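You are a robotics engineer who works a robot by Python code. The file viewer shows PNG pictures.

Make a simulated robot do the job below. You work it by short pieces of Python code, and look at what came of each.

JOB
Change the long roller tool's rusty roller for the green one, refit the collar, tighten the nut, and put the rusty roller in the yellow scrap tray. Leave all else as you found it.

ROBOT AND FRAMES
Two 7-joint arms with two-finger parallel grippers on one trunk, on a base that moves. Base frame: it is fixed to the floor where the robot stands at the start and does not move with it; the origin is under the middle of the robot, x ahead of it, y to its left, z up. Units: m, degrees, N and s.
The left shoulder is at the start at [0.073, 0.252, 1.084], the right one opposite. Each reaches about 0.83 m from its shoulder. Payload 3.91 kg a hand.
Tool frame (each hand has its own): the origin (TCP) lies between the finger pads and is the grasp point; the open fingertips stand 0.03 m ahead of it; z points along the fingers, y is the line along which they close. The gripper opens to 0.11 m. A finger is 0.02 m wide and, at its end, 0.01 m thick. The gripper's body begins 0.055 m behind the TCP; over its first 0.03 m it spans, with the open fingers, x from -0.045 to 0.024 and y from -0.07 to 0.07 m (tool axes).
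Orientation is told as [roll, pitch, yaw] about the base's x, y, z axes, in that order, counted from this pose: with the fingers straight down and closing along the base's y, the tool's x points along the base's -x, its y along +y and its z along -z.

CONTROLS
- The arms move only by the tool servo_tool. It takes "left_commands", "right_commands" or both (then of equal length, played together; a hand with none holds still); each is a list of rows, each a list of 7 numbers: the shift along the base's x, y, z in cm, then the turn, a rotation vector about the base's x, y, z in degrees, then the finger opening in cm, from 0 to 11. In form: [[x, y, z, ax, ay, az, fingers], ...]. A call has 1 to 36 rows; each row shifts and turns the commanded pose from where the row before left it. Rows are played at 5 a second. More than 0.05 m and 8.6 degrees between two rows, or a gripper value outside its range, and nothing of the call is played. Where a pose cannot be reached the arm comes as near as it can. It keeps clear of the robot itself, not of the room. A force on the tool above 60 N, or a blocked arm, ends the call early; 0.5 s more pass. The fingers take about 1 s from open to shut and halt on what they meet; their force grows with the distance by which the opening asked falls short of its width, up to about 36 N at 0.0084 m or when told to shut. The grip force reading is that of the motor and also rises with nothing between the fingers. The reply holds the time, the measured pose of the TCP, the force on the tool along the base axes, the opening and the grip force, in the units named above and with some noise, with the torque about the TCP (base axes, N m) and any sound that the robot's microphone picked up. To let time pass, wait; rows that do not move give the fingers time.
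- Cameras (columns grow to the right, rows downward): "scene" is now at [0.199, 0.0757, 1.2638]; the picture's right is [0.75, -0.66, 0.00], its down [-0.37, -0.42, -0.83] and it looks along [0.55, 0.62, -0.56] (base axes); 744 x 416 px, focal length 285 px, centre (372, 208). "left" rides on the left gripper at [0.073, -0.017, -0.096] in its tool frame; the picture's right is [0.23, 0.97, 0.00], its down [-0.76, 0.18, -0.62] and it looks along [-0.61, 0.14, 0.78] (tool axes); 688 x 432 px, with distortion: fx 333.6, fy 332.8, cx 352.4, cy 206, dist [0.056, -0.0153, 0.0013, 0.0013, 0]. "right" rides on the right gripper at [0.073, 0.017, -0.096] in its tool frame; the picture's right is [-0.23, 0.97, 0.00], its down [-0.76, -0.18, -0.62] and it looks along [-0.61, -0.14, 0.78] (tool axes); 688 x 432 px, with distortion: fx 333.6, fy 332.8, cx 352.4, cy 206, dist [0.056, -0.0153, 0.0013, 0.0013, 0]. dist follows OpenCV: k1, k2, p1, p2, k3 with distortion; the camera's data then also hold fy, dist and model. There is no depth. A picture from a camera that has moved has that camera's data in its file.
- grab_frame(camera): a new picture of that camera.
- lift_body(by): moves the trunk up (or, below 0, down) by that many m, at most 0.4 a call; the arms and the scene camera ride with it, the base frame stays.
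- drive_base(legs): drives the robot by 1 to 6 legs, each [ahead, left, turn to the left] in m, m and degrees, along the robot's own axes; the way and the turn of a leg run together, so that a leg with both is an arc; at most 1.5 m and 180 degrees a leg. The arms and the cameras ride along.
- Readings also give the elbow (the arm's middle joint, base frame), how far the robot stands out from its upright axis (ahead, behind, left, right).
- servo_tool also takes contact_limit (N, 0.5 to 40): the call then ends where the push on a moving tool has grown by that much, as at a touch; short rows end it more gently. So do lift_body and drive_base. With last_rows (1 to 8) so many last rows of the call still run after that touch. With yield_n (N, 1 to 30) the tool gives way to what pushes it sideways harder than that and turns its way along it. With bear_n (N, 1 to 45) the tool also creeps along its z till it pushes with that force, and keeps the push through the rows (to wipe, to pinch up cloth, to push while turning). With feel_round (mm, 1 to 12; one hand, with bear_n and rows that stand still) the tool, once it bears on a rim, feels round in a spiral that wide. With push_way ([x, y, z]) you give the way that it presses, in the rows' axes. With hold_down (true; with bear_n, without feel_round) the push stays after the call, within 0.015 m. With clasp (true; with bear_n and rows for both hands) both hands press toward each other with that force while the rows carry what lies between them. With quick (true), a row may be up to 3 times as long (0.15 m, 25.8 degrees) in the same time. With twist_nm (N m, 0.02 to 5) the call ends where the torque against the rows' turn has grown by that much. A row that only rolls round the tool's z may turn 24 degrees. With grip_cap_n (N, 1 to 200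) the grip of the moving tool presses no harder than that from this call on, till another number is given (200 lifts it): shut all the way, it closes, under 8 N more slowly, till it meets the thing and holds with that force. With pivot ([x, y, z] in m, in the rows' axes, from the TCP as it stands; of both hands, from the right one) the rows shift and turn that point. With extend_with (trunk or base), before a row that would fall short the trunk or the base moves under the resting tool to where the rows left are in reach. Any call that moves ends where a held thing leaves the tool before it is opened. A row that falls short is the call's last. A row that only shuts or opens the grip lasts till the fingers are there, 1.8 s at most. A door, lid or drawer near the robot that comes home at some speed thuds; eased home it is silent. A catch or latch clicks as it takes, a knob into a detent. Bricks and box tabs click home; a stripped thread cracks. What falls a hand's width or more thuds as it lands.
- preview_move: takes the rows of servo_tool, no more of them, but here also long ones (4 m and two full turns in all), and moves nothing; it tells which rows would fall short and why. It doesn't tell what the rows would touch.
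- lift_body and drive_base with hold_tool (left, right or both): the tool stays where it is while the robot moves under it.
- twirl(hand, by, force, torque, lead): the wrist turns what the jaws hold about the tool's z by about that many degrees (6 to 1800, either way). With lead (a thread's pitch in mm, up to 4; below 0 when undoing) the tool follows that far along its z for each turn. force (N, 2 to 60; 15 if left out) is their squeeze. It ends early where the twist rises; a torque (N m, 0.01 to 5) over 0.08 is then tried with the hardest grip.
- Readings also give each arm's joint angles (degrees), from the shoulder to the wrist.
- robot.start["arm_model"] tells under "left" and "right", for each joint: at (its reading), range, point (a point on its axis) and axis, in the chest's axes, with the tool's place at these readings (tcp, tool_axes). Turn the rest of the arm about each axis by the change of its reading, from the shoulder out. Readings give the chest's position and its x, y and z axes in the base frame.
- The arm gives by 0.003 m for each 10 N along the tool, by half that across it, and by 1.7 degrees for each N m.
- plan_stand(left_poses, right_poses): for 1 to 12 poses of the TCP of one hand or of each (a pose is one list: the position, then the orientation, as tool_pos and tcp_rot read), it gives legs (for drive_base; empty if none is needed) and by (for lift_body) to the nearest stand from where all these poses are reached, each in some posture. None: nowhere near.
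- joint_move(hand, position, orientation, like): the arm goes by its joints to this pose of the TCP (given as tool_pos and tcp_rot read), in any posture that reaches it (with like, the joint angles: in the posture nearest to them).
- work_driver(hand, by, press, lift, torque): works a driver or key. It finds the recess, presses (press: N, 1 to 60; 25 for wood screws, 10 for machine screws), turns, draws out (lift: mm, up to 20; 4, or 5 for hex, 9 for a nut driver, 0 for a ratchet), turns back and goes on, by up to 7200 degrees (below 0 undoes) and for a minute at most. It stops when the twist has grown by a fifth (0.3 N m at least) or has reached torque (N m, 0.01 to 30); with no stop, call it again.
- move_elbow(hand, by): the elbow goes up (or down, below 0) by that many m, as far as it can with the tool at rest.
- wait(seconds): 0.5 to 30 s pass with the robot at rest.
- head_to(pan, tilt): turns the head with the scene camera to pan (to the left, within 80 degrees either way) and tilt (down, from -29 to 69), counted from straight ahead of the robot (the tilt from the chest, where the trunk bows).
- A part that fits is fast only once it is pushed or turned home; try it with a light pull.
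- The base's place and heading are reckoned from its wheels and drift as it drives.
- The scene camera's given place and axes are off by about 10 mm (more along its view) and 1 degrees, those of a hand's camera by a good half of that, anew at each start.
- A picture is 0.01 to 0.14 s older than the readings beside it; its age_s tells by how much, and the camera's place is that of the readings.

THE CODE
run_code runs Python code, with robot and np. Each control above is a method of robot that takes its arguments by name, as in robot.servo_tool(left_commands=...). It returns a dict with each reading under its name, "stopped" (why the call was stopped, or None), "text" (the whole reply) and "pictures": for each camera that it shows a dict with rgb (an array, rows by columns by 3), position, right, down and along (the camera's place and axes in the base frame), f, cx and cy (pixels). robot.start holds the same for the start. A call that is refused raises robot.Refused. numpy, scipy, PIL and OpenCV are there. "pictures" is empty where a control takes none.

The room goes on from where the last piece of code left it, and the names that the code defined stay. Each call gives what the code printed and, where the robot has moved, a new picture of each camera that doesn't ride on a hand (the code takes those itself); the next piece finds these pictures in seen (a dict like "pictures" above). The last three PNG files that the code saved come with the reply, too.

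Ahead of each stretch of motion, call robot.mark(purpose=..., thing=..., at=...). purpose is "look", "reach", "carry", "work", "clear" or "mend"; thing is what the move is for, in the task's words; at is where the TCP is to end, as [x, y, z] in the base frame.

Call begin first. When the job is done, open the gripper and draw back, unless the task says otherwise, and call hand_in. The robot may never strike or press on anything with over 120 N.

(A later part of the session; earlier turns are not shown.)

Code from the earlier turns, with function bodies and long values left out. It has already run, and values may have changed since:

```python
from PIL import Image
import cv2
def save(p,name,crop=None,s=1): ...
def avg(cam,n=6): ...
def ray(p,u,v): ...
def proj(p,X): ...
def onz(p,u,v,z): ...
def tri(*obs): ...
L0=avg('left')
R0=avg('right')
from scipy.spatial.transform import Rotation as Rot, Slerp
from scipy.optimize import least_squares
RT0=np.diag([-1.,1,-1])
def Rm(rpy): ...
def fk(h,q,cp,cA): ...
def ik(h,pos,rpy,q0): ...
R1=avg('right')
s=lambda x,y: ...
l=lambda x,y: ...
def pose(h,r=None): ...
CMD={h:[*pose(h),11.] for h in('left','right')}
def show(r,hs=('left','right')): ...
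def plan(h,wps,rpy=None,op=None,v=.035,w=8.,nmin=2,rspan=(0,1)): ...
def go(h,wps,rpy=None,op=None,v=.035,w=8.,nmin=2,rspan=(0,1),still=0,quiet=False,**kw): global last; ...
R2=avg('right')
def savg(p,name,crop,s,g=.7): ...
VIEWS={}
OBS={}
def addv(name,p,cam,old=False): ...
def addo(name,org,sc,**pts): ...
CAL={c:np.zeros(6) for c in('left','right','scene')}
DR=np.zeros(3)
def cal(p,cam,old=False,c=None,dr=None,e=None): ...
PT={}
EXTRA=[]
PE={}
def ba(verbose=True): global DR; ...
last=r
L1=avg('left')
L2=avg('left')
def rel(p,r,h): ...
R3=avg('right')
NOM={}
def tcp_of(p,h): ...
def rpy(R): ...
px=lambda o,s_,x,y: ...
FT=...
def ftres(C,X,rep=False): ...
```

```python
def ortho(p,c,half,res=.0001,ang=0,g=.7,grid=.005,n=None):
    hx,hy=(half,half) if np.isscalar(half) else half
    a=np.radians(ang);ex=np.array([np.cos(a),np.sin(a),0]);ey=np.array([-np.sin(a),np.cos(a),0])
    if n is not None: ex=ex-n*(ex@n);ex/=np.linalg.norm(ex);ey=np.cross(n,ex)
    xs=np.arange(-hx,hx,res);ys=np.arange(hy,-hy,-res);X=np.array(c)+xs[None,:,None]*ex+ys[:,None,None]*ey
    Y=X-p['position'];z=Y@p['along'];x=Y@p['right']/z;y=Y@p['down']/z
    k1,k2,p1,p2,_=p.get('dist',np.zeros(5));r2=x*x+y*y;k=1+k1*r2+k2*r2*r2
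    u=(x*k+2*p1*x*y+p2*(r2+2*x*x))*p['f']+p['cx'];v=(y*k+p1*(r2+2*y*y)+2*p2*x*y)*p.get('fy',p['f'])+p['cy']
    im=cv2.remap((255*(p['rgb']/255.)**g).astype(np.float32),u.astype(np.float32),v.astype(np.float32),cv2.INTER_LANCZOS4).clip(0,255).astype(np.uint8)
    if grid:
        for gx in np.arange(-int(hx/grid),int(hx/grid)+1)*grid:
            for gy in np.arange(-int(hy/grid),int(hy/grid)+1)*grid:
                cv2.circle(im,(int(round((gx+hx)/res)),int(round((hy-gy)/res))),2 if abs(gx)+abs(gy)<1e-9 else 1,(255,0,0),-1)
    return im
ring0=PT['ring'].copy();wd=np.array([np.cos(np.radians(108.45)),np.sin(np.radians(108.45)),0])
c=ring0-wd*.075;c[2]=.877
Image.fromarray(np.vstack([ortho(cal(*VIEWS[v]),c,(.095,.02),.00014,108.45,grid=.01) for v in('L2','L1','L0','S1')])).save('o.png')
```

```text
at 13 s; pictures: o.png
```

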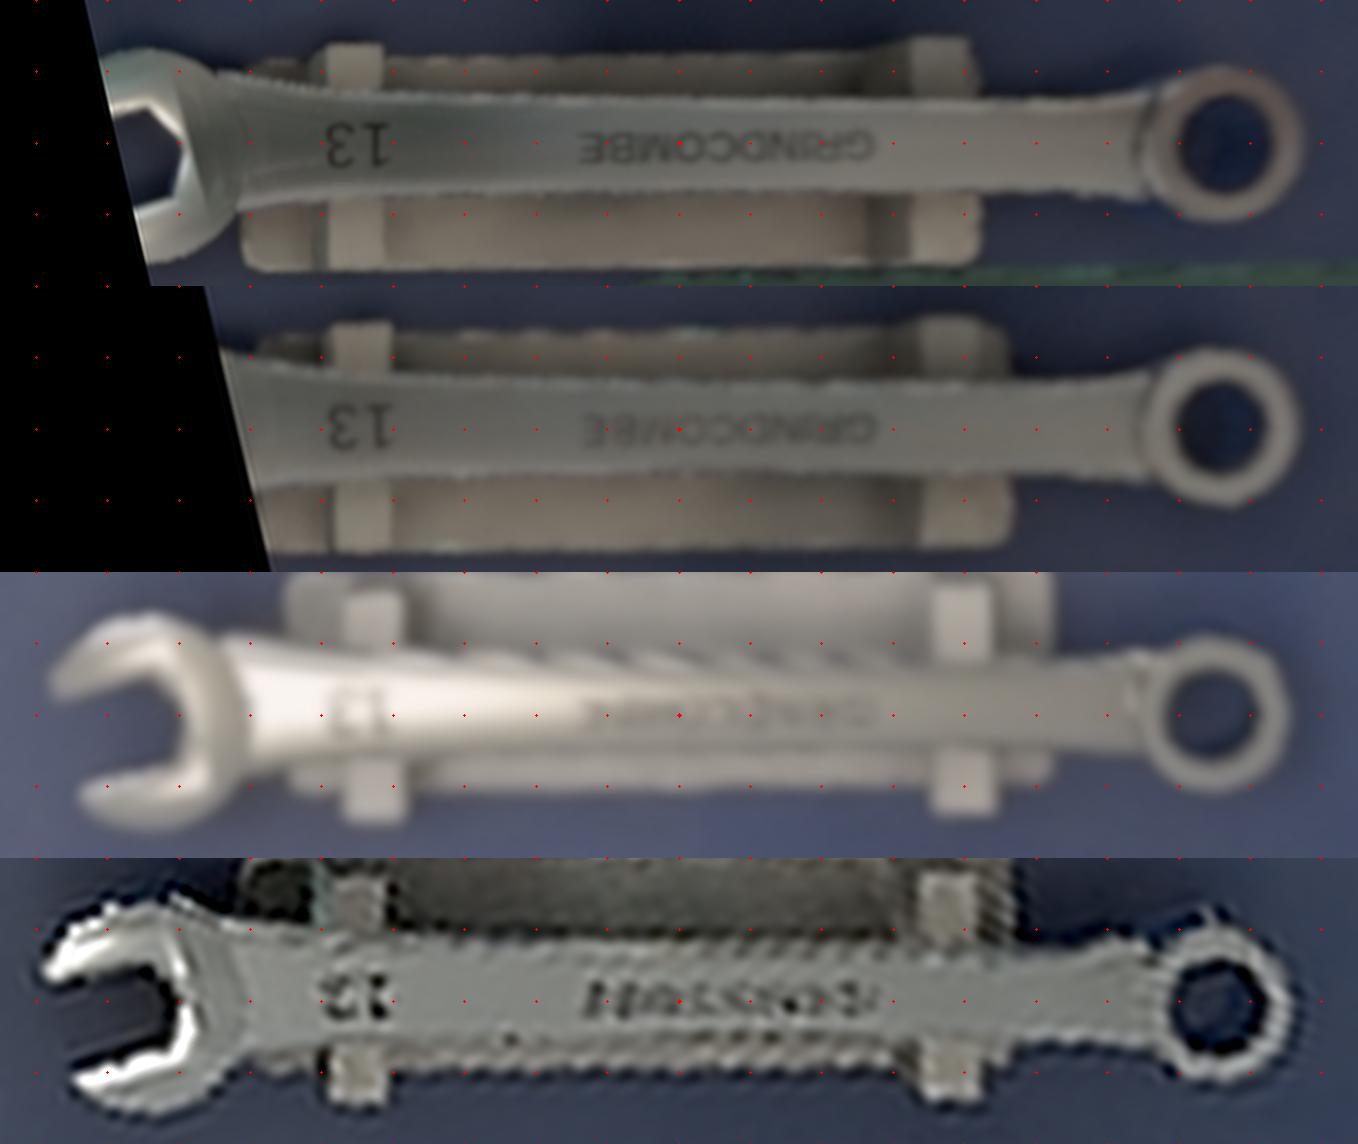

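```python
def now(h): return tcp_of(robot.grab_frame(camera=h)['pictures'][h],h)
def sync(h):
    t,R=now(h);CMD[h][0]=t;CMD[h][1]=R;return t,R
def pn(h): t,R=now(h);print('  now',h,t,rpy(R).round(2))
sync('left')
WG=ring0-wd*.092;WG[2]=.898
robot.mark(purpose='reach',thing='wrench',at=WG.tolist())
go('left',WG,[0,0,108.45],op=2.8,v=.012,contact_limit=6);pn('left')
L3=avg('left');savg(L3,'l.png',(200,0,520,300),3,.8)
print(WG)
```

```text
t 15.7 stopped None
left [0.4691, 0.434, 0.8977] [-0.2, -0.4, 108.6] F [-0.6, 0.5, -0.3] T [0.0, 0.02, 0.0] open 0.0284 0.0 q [125.2, 24.8, -94.2, 116.2, 92.2, -86.3, 160.5]
  > left joints allow a turn about the tool's z of: [330.0, -10.0]
  err mm [-0.4  0.2 -0.3]
  now left [0.4698 0.4367 0.8968] [ -0.24  -0.1  108.51]
[0.4695 0.4338 0.898 ]
at 16 s; pictures: scene, l.png
```

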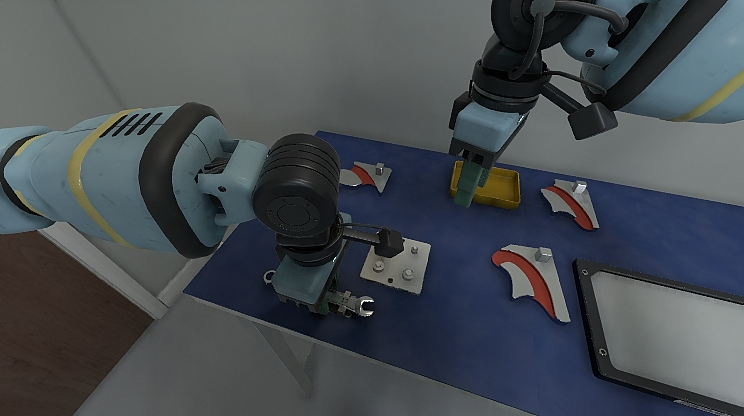

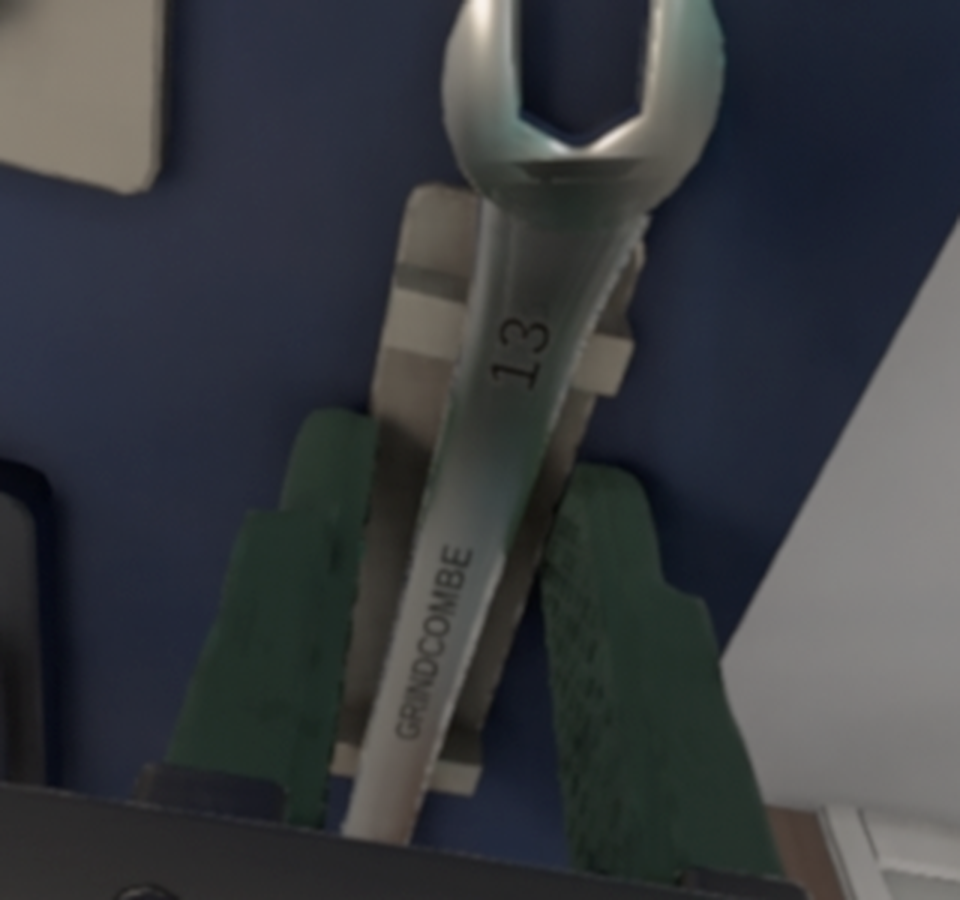

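```python
pn('left');print(tcp_of(L3,'left')[0])
addv('L3',L3,'left');addo('L3',(200,0),3,n13=(520,353),txtE=(455,556),txtG=(407,732),pc1=(380,345),pc2=(619,398))
q=cal(L3,'left')
for k in('n13','txtE','txtG','pc1','pc2'): print(k,proj(q,PT[k])[0]-OBS[('L3',k)],onz(q,*OBS[('L3',k)],PT[k][2])-PT[k])
ba()
```

```text
now left [0.4698 0.4367 0.8968] [ -0.24  -0.1  108.51]
[0.4698 0.4367 0.8968]
n13 [ 3.9361 -3.2324] [0.0005 0.0018 0.    ]
txtE [ 3.5615 -1.2605] [0.0009 0.0014 0.    ]
txtG [ 2.7229 -1.3098] [0.0007 0.0015 0.    ]
pc1 [ 4.0594 -2.103 ] [0.0009 0.0016 0.    ]
pc2 [ 3.8723 -3.3103] [0.0004 0.002  0.    ]
L0 rms 0.32 {}
S0 rms 0.23 {}
S1 rms 0.25 {}
R1 rms 0.31 {}
R2 rms 0.21 {}
L1 rms 0.29 {}
L2 rms 0.31 {}
L3 rms 0.2 {}
left [  0.1  -3.7  -7.7 -11.8  -7.5  -7.8] [0.6 1.  1.2 3.  3.4 2. ]
right [-0.9 -1.8  2.9 -5.9  6.9  3.8] [0.3 0.9 1.2 2.4 2.1 1.6]
scene [ -5.6  -3.7 -13.   -3.1  -1.2  -3.1] [3.  2.9 2.  5.5 5.8 3.8]
drift [-0.0009  0.0006 -0.0102]
bscrew [0.552  0.4895 0.8698] [0.4 0.7 1.8]
bscrew2 [0.5283 0.5669 0.8655] [1.5 1.8 4.2]
green [0.5823 0.4169 0.8773] [0.4 0.6 1.8]
hole1 [0.5484 0.3773 0.8663] [0.4 0.5 1.7]
hole2 [0.6244 0.4035 0.8656] [1.2 0.7 2.5]
n13 [0.4787 0.408  0.8777] [0.4 0.4 1.7]
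nut [0.5393 0.5276 0.9521] [1.  1.  2.3]
pc1 [0.4931 0.4187 0.8726] [0.4 0.5 1.7]
pc2 [0.4624 0.4081 0.8724] [0.5 0.5 1.7]
pegA [0.5718 0.3597 0.8772] [0.4 0.5 1.8]
pegB [0.5559 0.4053 0.8764] [0.4 0.6 1.8]
pegC [0.6167 0.3758 0.8759] [0.4 0.6 1.9]
ring [0.4411 0.5212 0.8789] [0.5 0.7 1.7]
txtE [0.4691 0.439  0.8778] [0.5 0.8 2. ]
txtG [0.4568 0.4746 0.8776] [0.6 0.9 1.9]
at 16 s; pictures: none, as the robot has not moved
```

```python
def at_pose(p,h,t,R):
    n=NOM[h];q=dict(p);q.update(position=t+R@n['position'],right=R@n['right'],down=R@n['down'],along=R@n['along']);return q
def view(h,n=6):
    p=avg(h,n);t,R=tcp_of(p,h);t2,R2_=pose(h)
    return at_pose(p,h,.3*t+.7*t2,Rot.from_matrix([R,R2_]).mean([.6,.4]).as_matrix())
L3=view('left');addv('L3',L3,'left')
def grip(h,op=0,n=1,**kw):
    global last
    r=robot.servo_tool(**{h+'_commands':[[0,0,0,0,0,0,op]]*n},**kw);last=r;CMD[h][2]=op;show(r,[h]);return r
grip('left',0)
WGcmd=[CMD['left'][0].copy(),CMD['left'][1].copy()];WGread=pose('left')
L4=view('left');savg(L4,'l.png',(200,0,520,300),3,.8)
R4=view('right');savg(R4,'r.png',(500,30,688,260),4,.7)
```

```text
t 16.3 stopped None
left [0.469, 0.4343, 0.8978] [-0.4, 0.3, 108.7] F [0.5, 0.6, 0.5] T [-0.03, -0.03, 0.05] open 0.0133 36.4 q [125.1, 25.1, -94.0, 116.4, 92.1, -86.0, 160.4]
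  > left_mean force: [-0.09, -0.42, 0.26]
  > right_mean force: [0.15, -0.14, -0.16]
  > left joints allow a turn about the tool's z of: [330.0, -10.0]
at 16 s; pictures: scene, l.png, r.png
```

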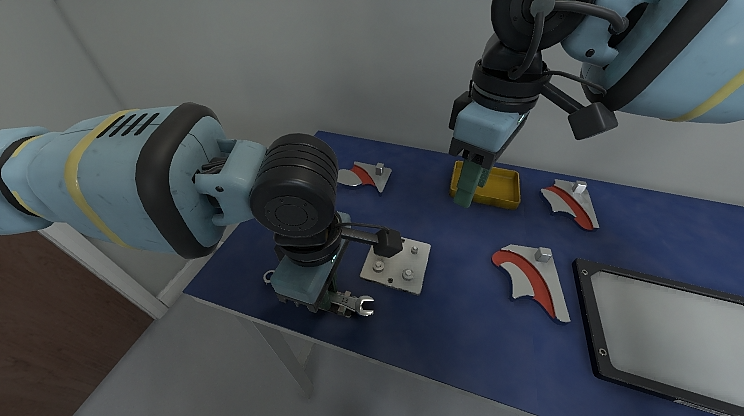

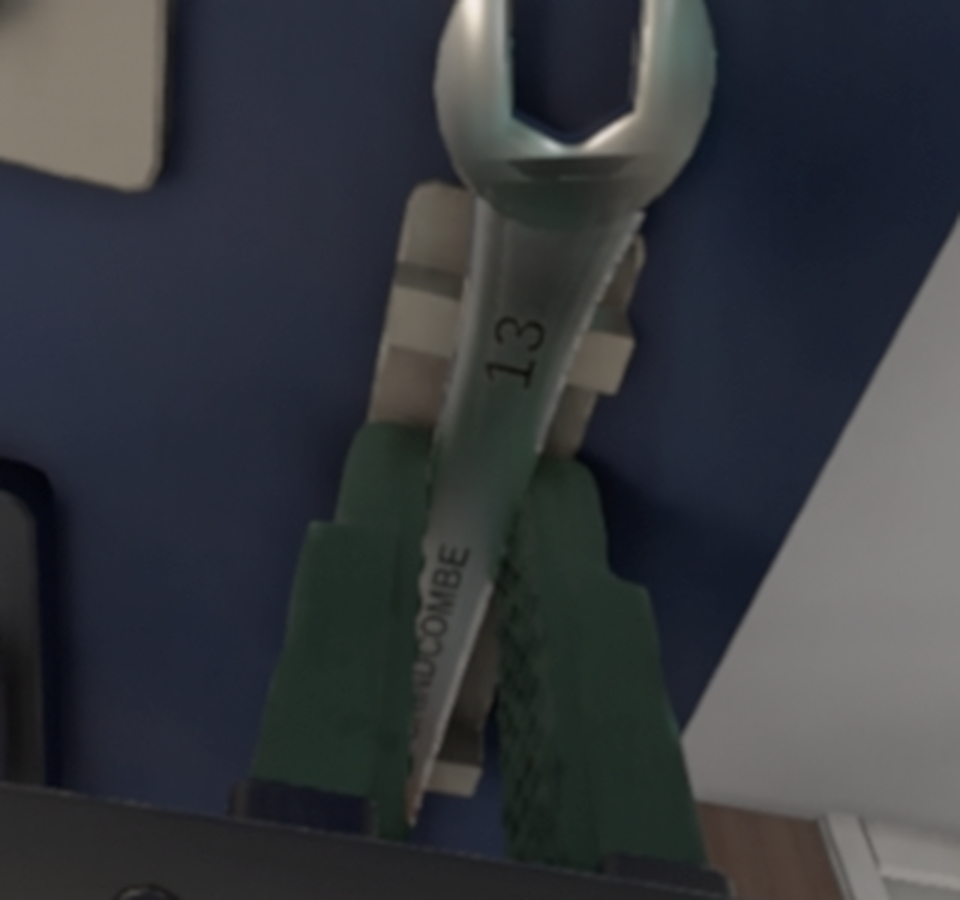

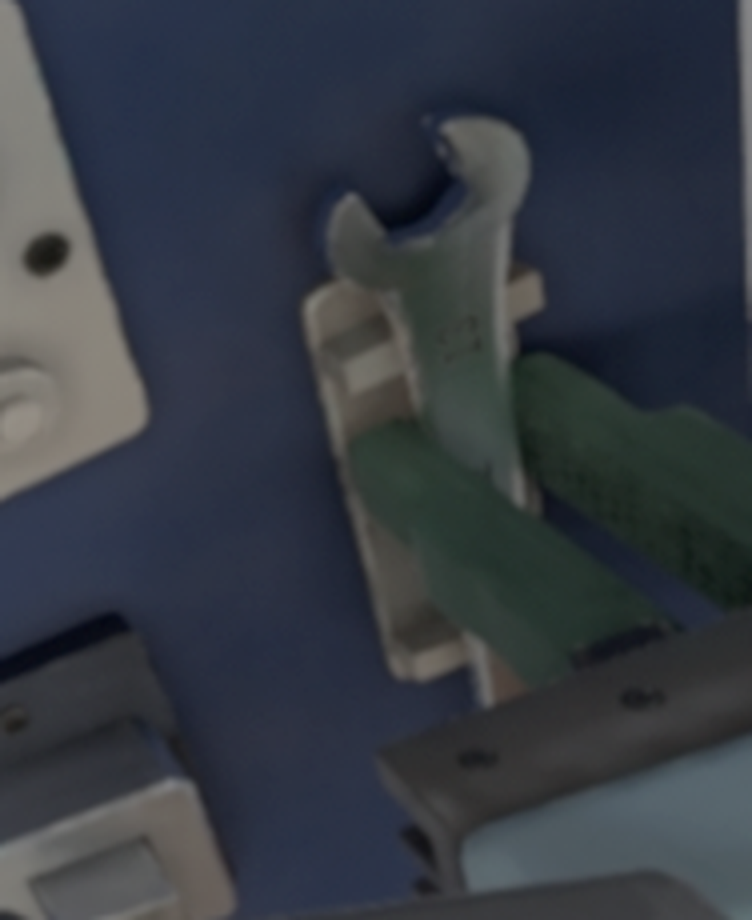

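```python
import inspect
ba(False);print({k:PT[k] for k in('nut','ring','n13')})
t,R=tcp_of(L3,'left');RING=R.T@(PT['ring']-t);print('ring in tool',RING,R.T@(PT['n13']-t))
Image.fromarray(np.hstack([ortho(cal(*VIEWS[v]),PT['nut']-[0,0,.001],.015,.00007) for v in('L0','R1','S1')])).save('o.png')
def rows2(a,b,delay='end'):
    ra,ea=plan('left',**a);rb,eb=plan('right',**b);n=max(len(ra),len(rb))
    def pad(r,h,e):
        k=n-len(r)
        return [[0,0,0,0,0,0,CMD[h][2]]]*k+r if delay=='end' else r+[[0,0,0,0,0,0,e[2]]]*k
    return pad(ra,'left',ea),pad(rb,'right',eb),ea,eb
```

```text
{'nut': array([0.5389, 0.5274, 0.9512]), 'ring': array([0.4404, 0.521 , 0.8778]), 'n13': array([0.4783, 0.4075, 0.8768])}
ring in tool [-0.0908  0.      0.0199] [0.0288 0.0003 0.0205]
at 16 s; pictures: o.png
```

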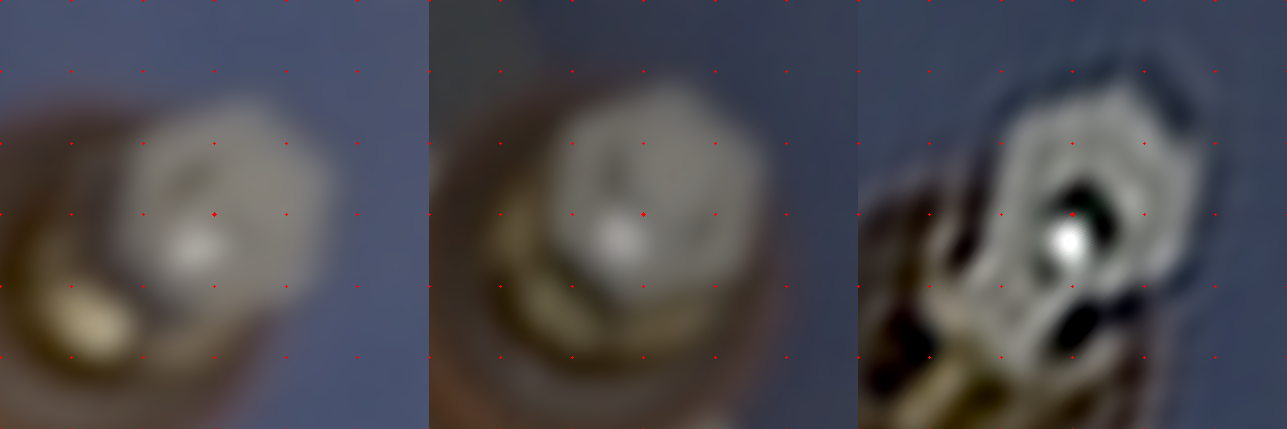

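```python
def plan(h,wps,rpy=None,op=None,v=.035,w=8.,nmin=2,rspan=(0,1),long=False):
    p0,Ra,o0=CMD[h]; wps=np.atleast_2d(np.array(wps,float)); P=np.vstack([p0,wps])
    for _ in range(3):
        if len(P)>2:
            Q=[P[0]]
            for i in range(1,len(P)-1):
                a=P[i-1]-P[i];b=P[i+1]-P[i];c=min(np.linalg.norm(a),np.linalg.norm(b))*.3
                Q+=[P[i]+a/np.linalg.norm(a)*c,P[i]+b/np.linalg.norm(b)*c]
            P=np.array(Q+[P[-1]])
    d=np.r_[0,np.cumsum(np.linalg.norm(np.diff(P,axis=0),axis=1))]
    Rb=Ra if rpy is None else (Rm(rpy) if np.ndim(rpy)==1 else rpy); o1=o0 if op is None else op
    rv=Rot.from_matrix(Rb@Ra.T).as_rotvec(degrees=True)
    if long: rv=rv*(1-360/np.linalg.norm(rv))
    n=max(nmin,int(np.ceil(1.33*max(d[-1]/v,np.linalg.norm(rv)/w/(rspan[1]-rspan[0])))));n=min(n,36)
    t=(np.arange(n)+.5)/n;vel=np.minimum(1,np.minimum(t,1-t)/.25);sx=np.r_[0,np.cumsum(vel)/vel.sum()]
    X=np.stack([np.interp(sx*d[-1],d,P[:,i]) for i in range(3)],1) if d[-1]>0 else np.tile(p0,(n+1,1))
    sr=np.clip((sx-rspan[0])/(rspan[1]-rspan[0]),0,1)
    rows=[[*((X[i+1]-X[i])*100),*(rv*(sr[i+1]-sr[i])),o0+(o1-o0)*min(1,sx[i+1]*1.3)] for i in range(n)]
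    return [[float(x) for x in r_] for r_ in rows],[P[-1].copy(),Rb,o1]
CMD['left'][0]=np.array([.4694,.4342,.8977]);CMD['left'][1]=Rm([-.2,0,108.55])
CMD['right'][0]=np.array([.6602,.3296,1.0218]);CMD['right'][1]=Rm([.15,-.06,89.22])
NUT=np.array([.540,.529,.951]);u=lambda a:np.array([np.cos(np.radians(a)),np.sin(np.radians(a)),0])
tl=NUT+.091*u(81);tl[2]=.997
ra,rb,ea,eb=rows2(dict(wps=[[.469,.434,.93],[.452,.47,1.0],[.44,.54,1.003],[.485,.61,1.002],tl],rpy=[0,0,-99],long=True,w=8.3,rspan=(.05,1)),dict(wps=[.545,.476,1.002],rpy=[0,-10,86],op=5.5,v=.022))
print(len(ra),np.abs(ra).max(0));print(robot.preview_move(left_commands=ra,right_commands=rb)['text'])
p=CMD['left'][0].copy();y=108.55
for i,r_ in enumerate(ra):
    p=p+np.array(r_[:3])/100;y+=r_[5];g=p+.091*u(y)-[0,0,.028]
    if i%2==0:print(i,g.round(3),round(np.linalg.norm((g-NUT)[:2]),3))
print(Rm([0,-10,86])[:,2])
```

```text
36 [1.0662 1.1828 1.0302 0.0145 0.0012 8.0916 0.    ]
every row is in reach
0 [0.44 0.52 0.87] 0.1
2 [0.44  0.52  0.876] 0.1
4 [0.441 0.521 0.886] 0.1
6 [0.456 0.527 0.902] 0.084
8 [0.475 0.534 0.921] 0.065
10 [0.495 0.539 0.941] 0.046
12 [0.512 0.54  0.959] 0.03
14 [0.524 0.541 0.97 ] 0.02
16 [0.532 0.541 0.974] 0.015
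18 [0.538 0.54  0.974] 0.011
20 [0.543 0.537 0.975] 0.008
22 [0.544 0.534 0.974] 0.006
24 [0.545 0.531 0.974] 0.005
26 [0.544 0.528 0.973] 0.004
28 [0.543 0.526 0.971] 0.004
30 [0.542 0.526 0.97 ] 0.003
32 [0.541 0.527 0.969] 0.002
34 [0.54  0.529 0.969] 0.0
[ 0.0121  0.1732 -0.9848]
at 16 s; pictures: scene
```

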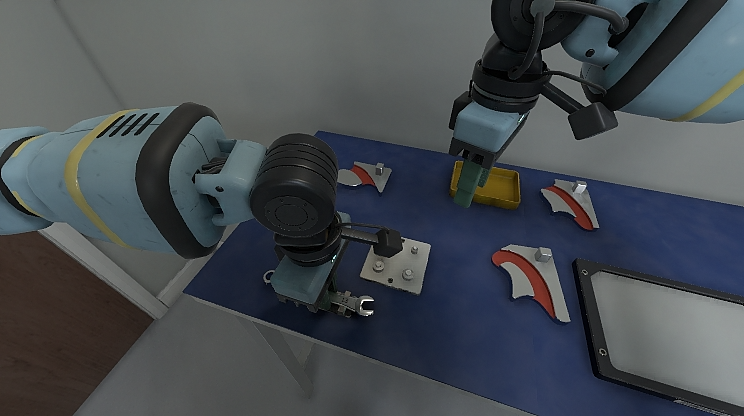

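```python
def go2(a,b,delay='end',**kw):
    global last
    ra,rb,ea,eb=rows2(a,b,delay);r=robot.servo_tool(left_commands=ra,right_commands=rb,**kw);last=r;show(r)
    for h,e in(('left',ea),('right',eb)):
        print('  err',h,((pose(h)[0]-e[0])*1000).round(1));CMD[h]=e if not r['stopped'] else [*pose(h),e[2]]
    return r
robot.mark(purpose='carry',thing='wrench',at=tl.tolist())
go2(dict(wps=[[.469,.434,.955],[.452,.465,1.005],[.44,.54,1.005],[.485,.61,1.003],tl],rpy=[0,0,-99],long=True,w=8.3,rspan=(.07,1)),dict(wps=[.545,.476,1.002],rpy=[0,-10,86],op=5.5,v=.022))
R5=view('right');L5=view('left');S2=avg('scene');savg(R5,'r.png',None,2,.7);savg(L5,'l.png',(200,0,520,300),3,.8)
```

```text
t 23.9 stopped None
left [0.5552, 0.6206, 0.9972] [0.1, 0.0, -98.9] F [0.2, -0.1, -0.5] T [0.03, -0.04, 0.01] open 0.0131 35.3 q [127.0, 24.9, -82.0, 76.0, 93.0, -101.6, -86.4]
right [0.5436, 0.4761, 1.0019] [0.0, -9.9, 85.8] F [-0.7, -1.1, 0.5] T [0.03, -0.02, 0.0] open 0.0553 0.1 q [131.4, 9.6, -85.2, 90.1, -85.2, 88.3, -145.4]
  > left joints allow a turn about the tool's z of: [80.0, -260.0]
  > right joints allow a turn about the tool's z of: [320.0, -20.0]
  err left [1.  1.7 0.2]
  err right [-1.4  0.1 -0.1]
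at 24 s; pictures: scene, r.png, l.png
```

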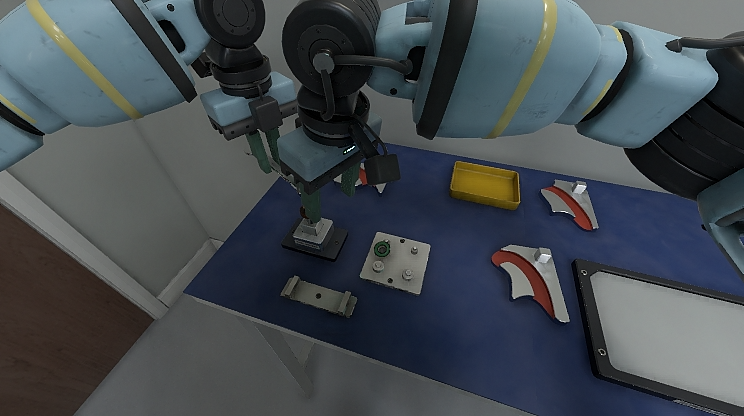

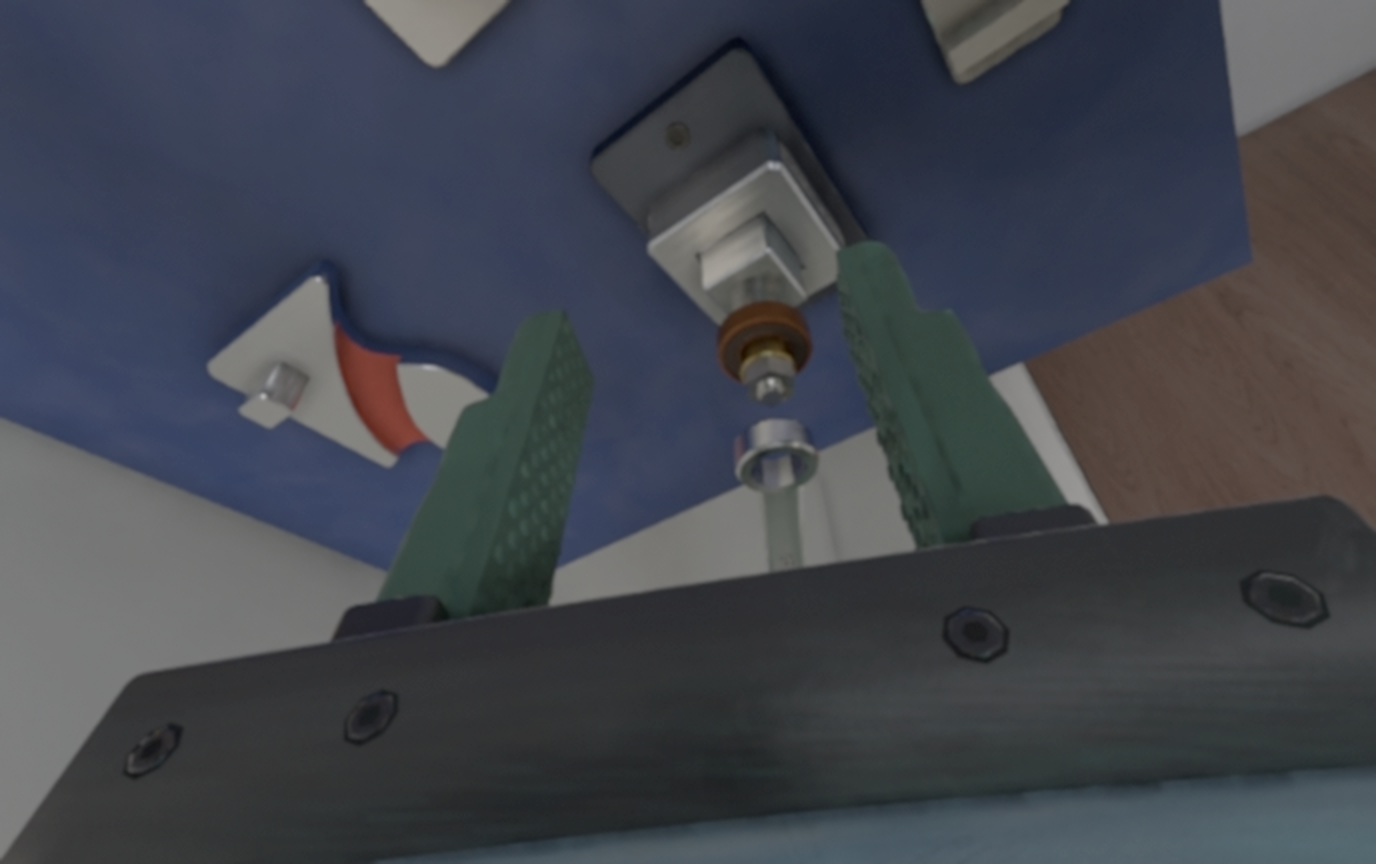

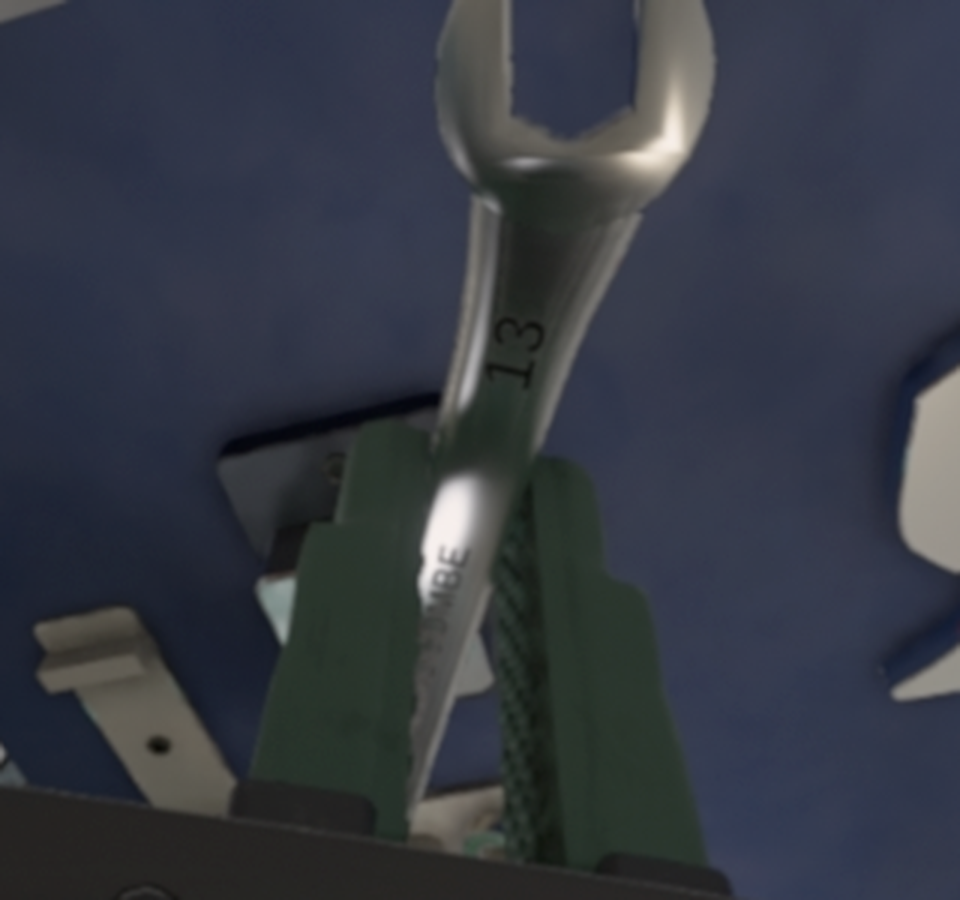

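```python
R5=view('right',16)
savg(R5,'r.png',(345,140,425,255),10,.7)
savg(R5,'r2.png',(280,0,550,160),4,.7)
savg(S2,'s.png',(270,150,370,325),6,.7)
```

```text
at 24 s; pictures: r.png, r2.png, s.png
```

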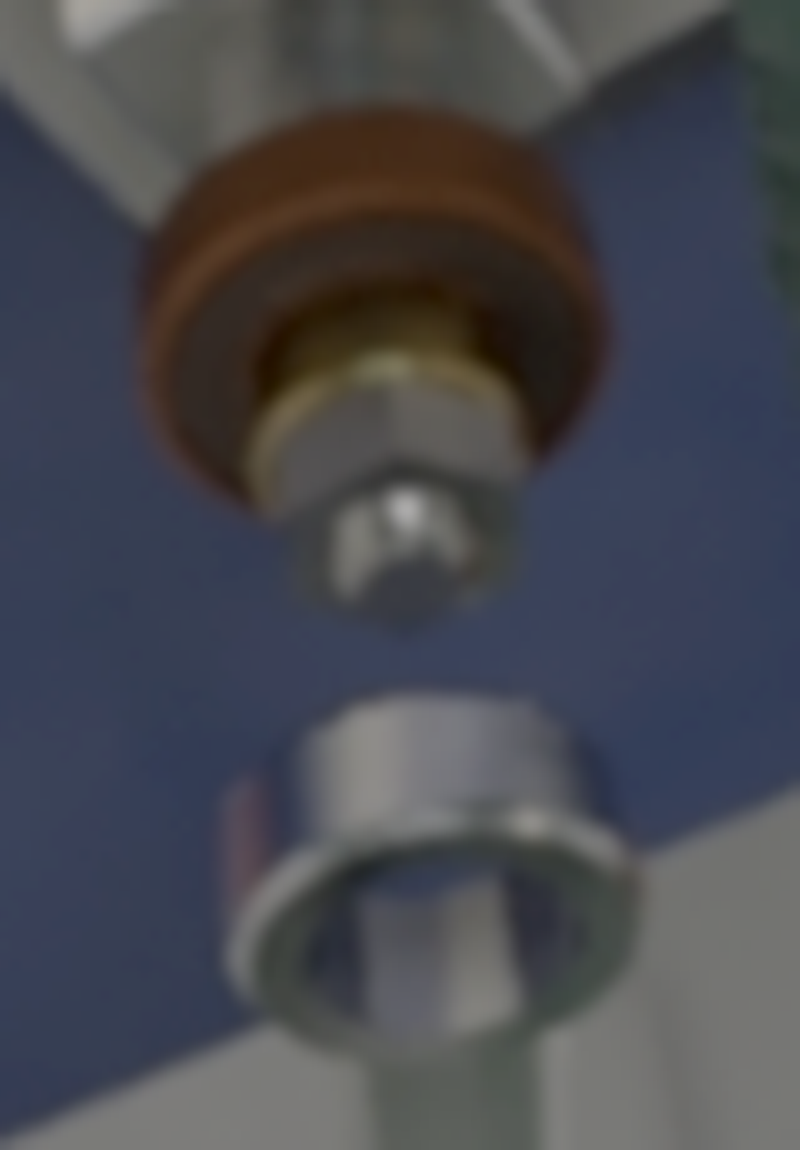

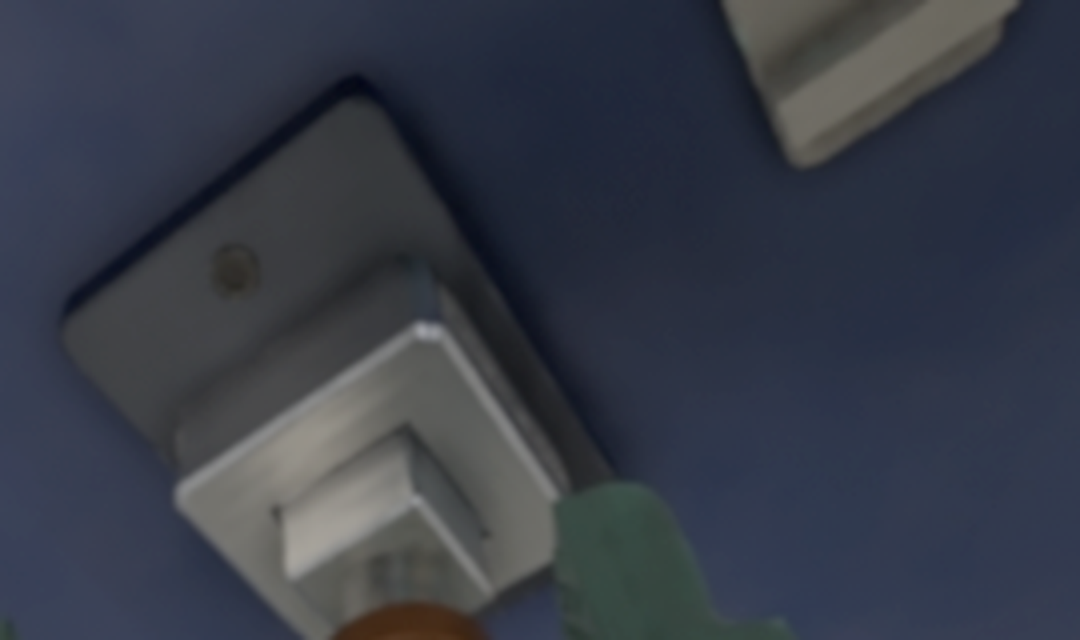

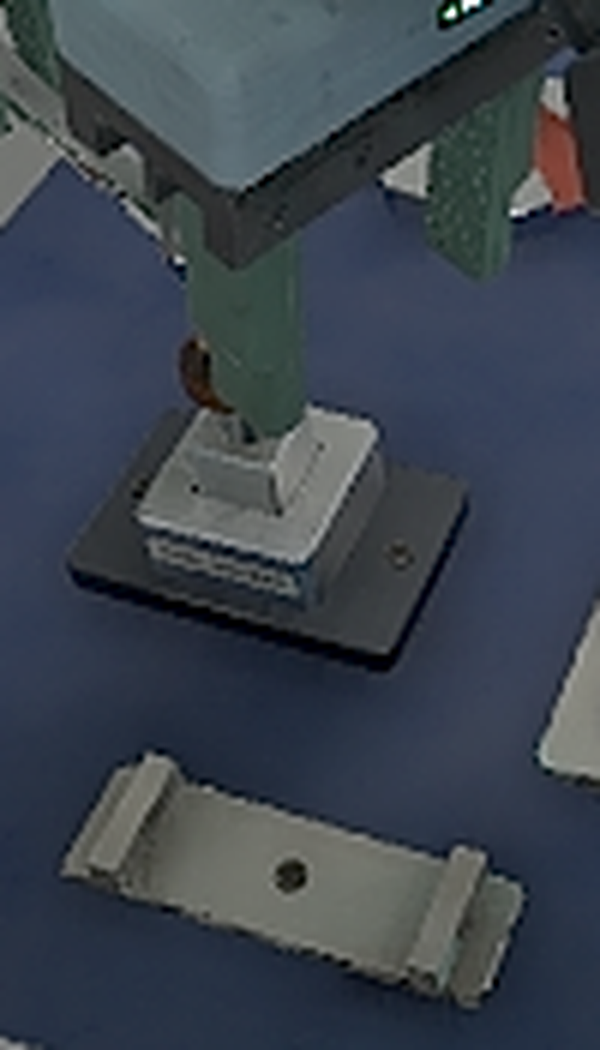

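```python
def sharp(p,sig=1.0,it=25):
    im=p['rgb'].astype(np.float32)+1;e=im.copy();b=lambda x:cv2.GaussianBlur(x,(0,0),sig)
    for _ in range(it): e*=b(im/b(e))
    q=dict(p);q['rgb']=np.clip(e-1,0,255).astype(np.uint8);return q
R5=view('right',30)
savg(sharp(R5,1.1,40),'r.png',(345,140,425,255),10,.7)
Image.fromarray(np.vstack([np.hstack([ortho(sharp(cal(*VIEWS[v]),.9,20 if v[0]!='S' else 0),PT['ring'],.014,.00006) for v in vs]) for vs in(('L2','L1','L0'),('R1','R2','S1'))])).save('o.png')
```

```text
at 24 s; pictures: r.png, o.png
```

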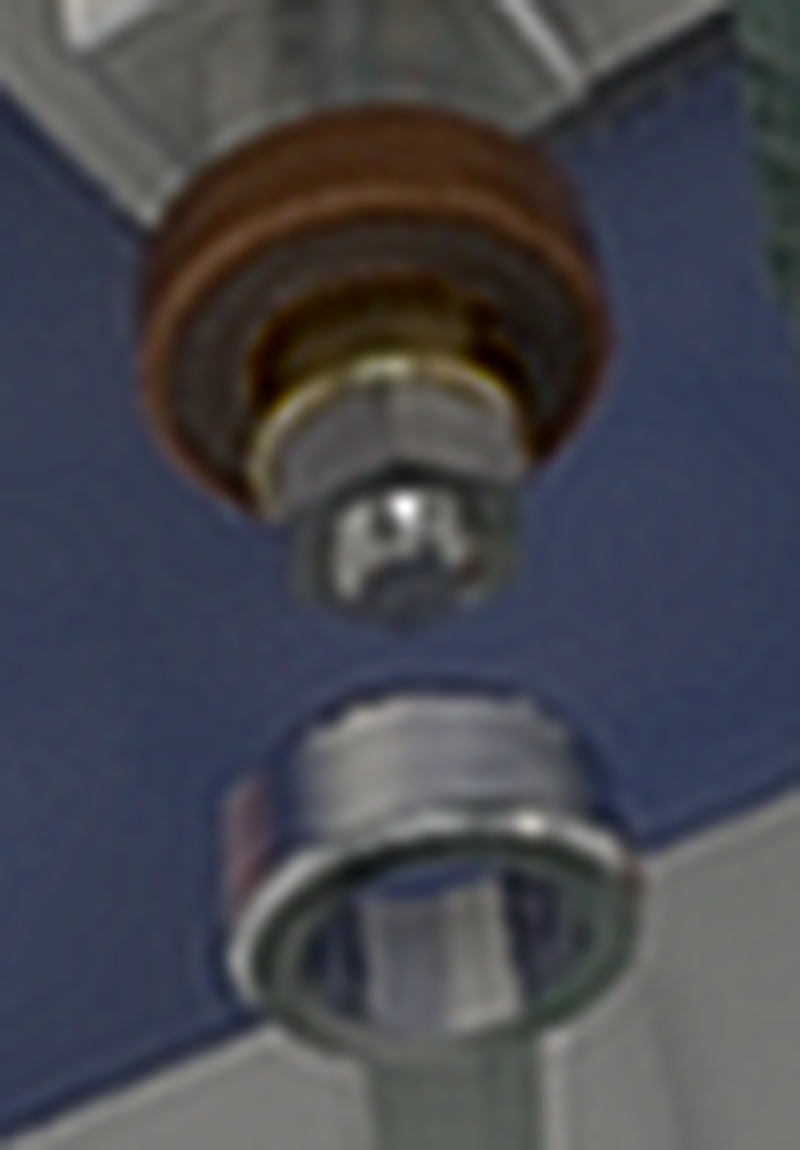

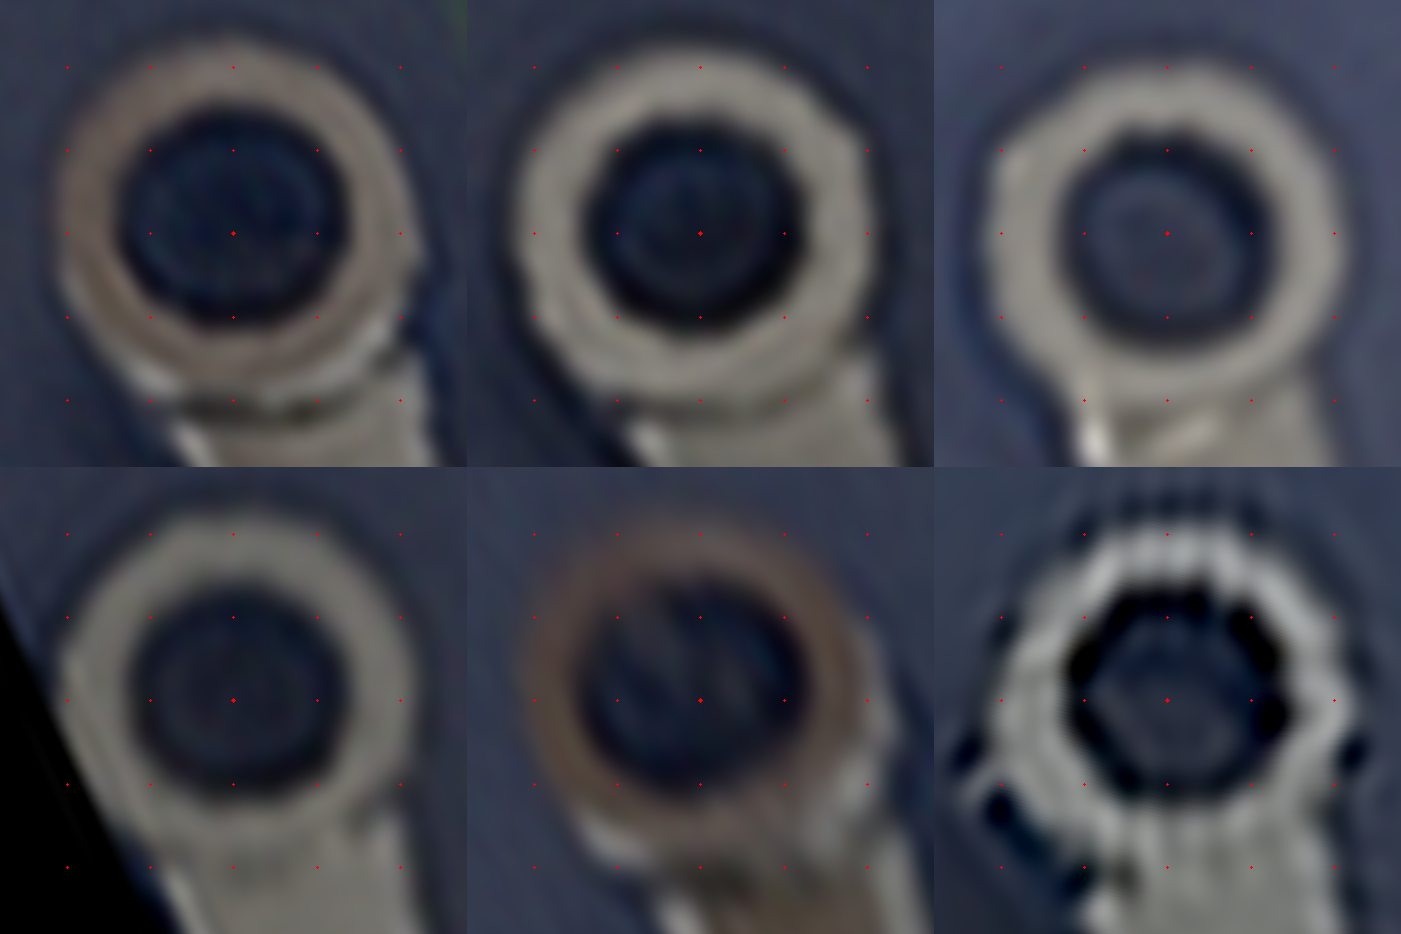

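```python
c0=PT['nut']-[0,0,.001]
for v,d in(('L0',(1,.4)),('R1',(1.05,1.3)),('S1',(1.75,1.3))): OBS[(v,'nut')]=tuple(proj(cal(*VIEWS[v]),c0+[d[0]/1e3,d[1]/1e3,0])[0])
OBS.pop(('S0','nut'))
addv('R5',R5,'right');addv('L5',L5,'left');addv('S2',S2,'scene')
addo('R5',(345,140),10,nut=(404,550));addo('R5',(280,0),4,bscrew=(235,271),sq1=(415,497),sq2=(290,579),pc3=(797,152))
addo('L5',(200,0),3,bscrew2=(336,468),cs=(159,745));addo('S2',(270,150),6,cs=(290,876),bscrew=(401,555),sq1=(272,468))
addo('R1',(235,0),6,sq1=(985,585));addo('L0',(240,50),6,sq1=(965,703))
def ba(verbose=True):
    global DR
    names=sorted({k for _,k in OBS if sum(kk==k for _,kk in OBS)>1});cams=list(CAL);vs=list(VIEWS)
    X0=[tri(*[(cal(*VIEWS[v]),*uv) for (v,kk),uv in OBS.items() if kk==k])[0] for k in names]
    def un(x): return {c:x[6*i:6*i+6] for i,c in enumerate(cams)},x[18:21],dict(zip(vs,x[21:21+6*len(vs)].reshape(-1,6))),dict(zip(names,x[21+6*len(vs):].reshape(-1,3)))
    def f(x,rep=False):
        C,dr,E,X=un(x);res=[]
        for v,(p,cam,old) in VIEWS.items():
            ks=[k for (vv,k) in OBS if vv==v and k in X]
            if ks:
                e=proj(cal(p,cam,old,C[cam],dr,E[v]),np.array([X[k] for k in ks]))-np.array([OBS[(v,k)] for k in ks]);res+=list(e.ravel()/.4)
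                if rep: print(v,'rms',np.sqrt((e**2).mean()).round(2),(E[v]*1000).round(1),{k:ee.round(1).tolist() for k,ee in zip(ks,e) if abs(ee).max()>1.})
            res+=list(E[v]/([.0006]*3+[.002]*3))
        for c in cams: res+=list(C[c]/(np.array([.003,.003,.006]+[.007]*3)*(2 if c=='scene' else 1)))
        res+=list(dr/[.01,.01,.02])
        for g in EXTRA: res+=list(g(C,X))
        return np.array(res)
    x0=np.r_[np.concatenate([CAL[c] for c in cams]),DR,np.zeros(6*len(vs)),np.ravel(X0)]
    s_=least_squares(f,x0,loss='soft_l1',f_scale=2,x_scale=.001,ftol=1e-5);C,DR,E,X=un(s_.x);CAL.update(C);PT.update(X);PE.update(E)
    sd=np.sqrt(np.diag(np.linalg.inv(s_.jac.T@s_.jac)));Cs,_,_,Xs=un(sd)
    if verbose:
        f(s_.x,True)
        for c in cams: print(c,(C[c]*1000).round(1),(Cs[c]*1000).round(1))
        print('drift',DR)
        for k in names: print(k,X[k],(Xs[k]*1000).round(1))
ba()
V=lambda v:cal(*VIEWS[v],e=PE.get(v))
t,R=tcp_of(L5,'left');rg=t+R@RING;print('ring by arm',rg,'seen',onz(V('R5'),*px((345,140),10,440,945),rg[2]))
Image.fromarray(np.hstack([ortho(sharp(V('R5'),1.1,30),PT['nut'],.014,.00006),ortho(sharp(V('R5'),1.1,30),rg,.014,.00006),ortho(sharp(V('L3'),.9,15),PT['ring']-wd*.155,.014,.00006,ang=33.5)])).save('o.png')
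```

```text
L0 rms 0.26 [-0.   0.3 -0.5 -1.6  0.3 -0. ] {}
S0 rms 0.14 [ 0.  -0.1 -0.   0.7  0.4  0.2] {}
S1 rms 0.29 [-0.1  0.  -0.1 -0.4 -0.5  0. ] {}
R1 rms 0.36 [ 0.1 -0.2  0.3 -0.3  0.7 -1.5] {}
R2 rms 0.21 [ 0.3  0.1 -0.2  0.3  0.2  1.9] {}
L1 rms 0.23 [-0.3 -0.3 -0.1  0.5 -0.  -0.9] {}
L2 rms 0.28 [ 0.1  0.1  0.1 -0.1  0.3  0.2] {}
L3 rms 0.19 [ 0.2 -0.   0.2 -0.   0.2 -0.3] {}
R5 rms 0.14 [-0.1 -0.   0.1  0.1 -0.1  0.6] {}
L5 rms 0.14 [ 0.2  0.   0.  -0.1  0.2  0.5] {}
S2 rms 0.16 [ 0.   0.1  0.1 -0.3 -0.1 -0.3] {}
left [-1.  -3.3 -7.7 -9.8 -0.9 -5.4] [0.5 1.  1.2 3.6 3.1 2.1]
right [-1.  -1.1  2.9 -1.9  7.5  2.4] [0.4 0.9 1.2 3.  2.6 1.7]
scene [ -2.6  -1.8 -13.4   0.2  -8.   -3.8] [2.8 3.  1.8 5.9 5.7 3.7]
drift [-0.0007 -0.0025 -0.0087]
bscrew [0.5515 0.4891 0.8693] [0.4 0.6 1.7]
bscrew2 [0.526  0.5654 0.8685] [0.6 0.6 1.7]
cs [0.4657 0.4491 0.8616] [0.7 0.9 1.9]
green [0.5818 0.4166 0.877 ] [0.4 0.6 1.7]
hole1 [0.5479 0.3768 0.8661] [0.4 0.5 1.7]
hole2 [0.6235 0.4033 0.8658] [1.1 0.6 2.2]
n13 [0.4782 0.4073 0.8776] [0.4 0.5 1.6]
nut [0.5386 0.527  0.9534] [0.5 0.8 1.6]
pc1 [0.4927 0.4181 0.8725] [0.4 0.5 1.6]
pc2 [0.4618 0.4074 0.8724] [0.5 0.5 1.6]
pegA [0.5713 0.3593 0.877 ] [0.4 0.5 1.7]
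pegB [0.5553 0.4049 0.8761] [0.4 0.5 1.7]
pegC [0.6162 0.3756 0.8753] [0.5 0.6 1.8]
ring [0.4403 0.5208 0.8783] [0.5 0.7 1.6]
sq1 [0.5313 0.5107 0.9115] [0.5 0.8 1.8]
txtE [0.4687 0.4382 0.8782] [0.5 0.7 1.8]
txtG [0.4564 0.4735 0.8784] [0.6 0.9 1.8]
ring by arm [0.5407 0.5311 0.977 ] seen [0.5404 0.5319 0.977 ]
at 24 s; pictures: o.png
```

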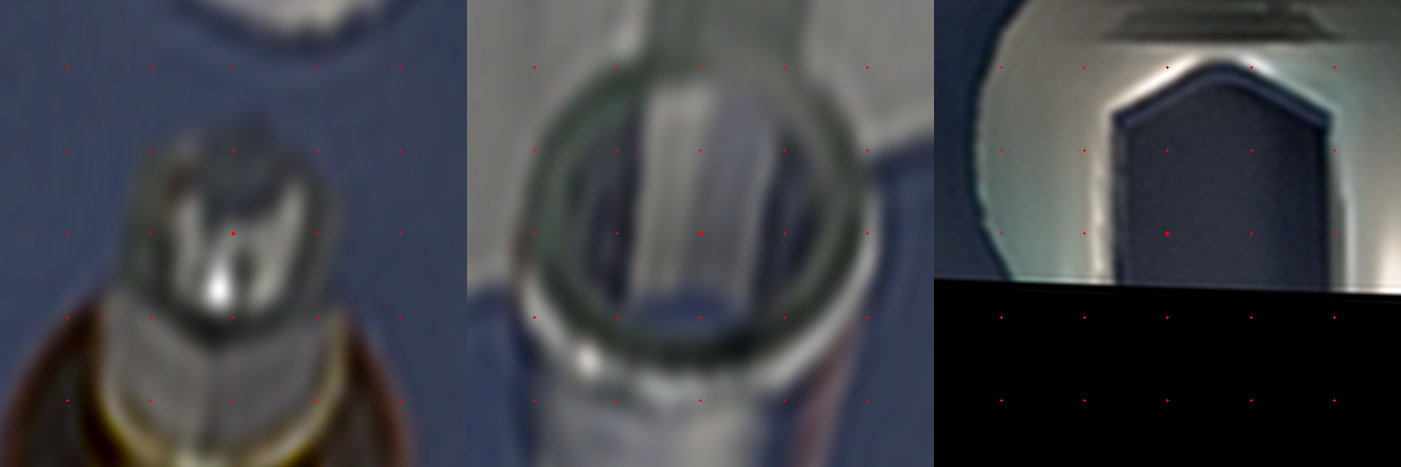

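```python
CMD['left'][0]=CMD['left'][0]+[.0007,.0013,0]
def ringto(g,phi,**kw):
    R=Rm([0,0,phi-180]);return go('left',np.array(g)-R@RING,R,**kw)
g0=CMD['left'][0]+CMD['left'][1]@RING;print(g0)
g1=g0+[-.0021,-.0043,-.009]
robot.mark(purpose='carry',thing='wrench onto the nut',at=[.5502,.617,.975])
ringto(g1,82.5,v=.006,still=2)
R6=view('right',20);savg(sharp(R6,1.1,30),'r.png',(345,140,425,255),8,.7)
t,R=pose('left');rg=t+R@RING;print(rg)
q=sharp(cal(R6,'right'),1.1,30)
q.update({k:V('R5')[k] for k in('position','right','down','along')})
Image.fromarray(np.hstack([ortho(q,PT['nut'],.014,.00006),ortho(q,[*PT['nut'][:2],.968],.014,.00006)])).save('o.png')
```

```text
[0.5408 0.5305 0.9771]
t 25.0 stopped None
left [0.5501, 0.6157, 0.9888] [0.1, 0.1, -97.6] F [0.2, -0.3, -0.7] T [0.0, -0.01, 0.01] open 0.0131 35.7 q [126.1, 25.9, -82.0, 78.5, 92.6, -100.9, -83.5]
  > left_mean force: [-0.36, -0.15, 0.01]
  > right_mean force: [0.37, -0.32, -0.37]
  > left joints allow a turn about the tool's z of: [80.0, -250.0]
  err mm [-0.4 -0.5  0.8]
[0.5382 0.5257 0.9687]
at 25 s; pictures: scene, r.png, o.png
```

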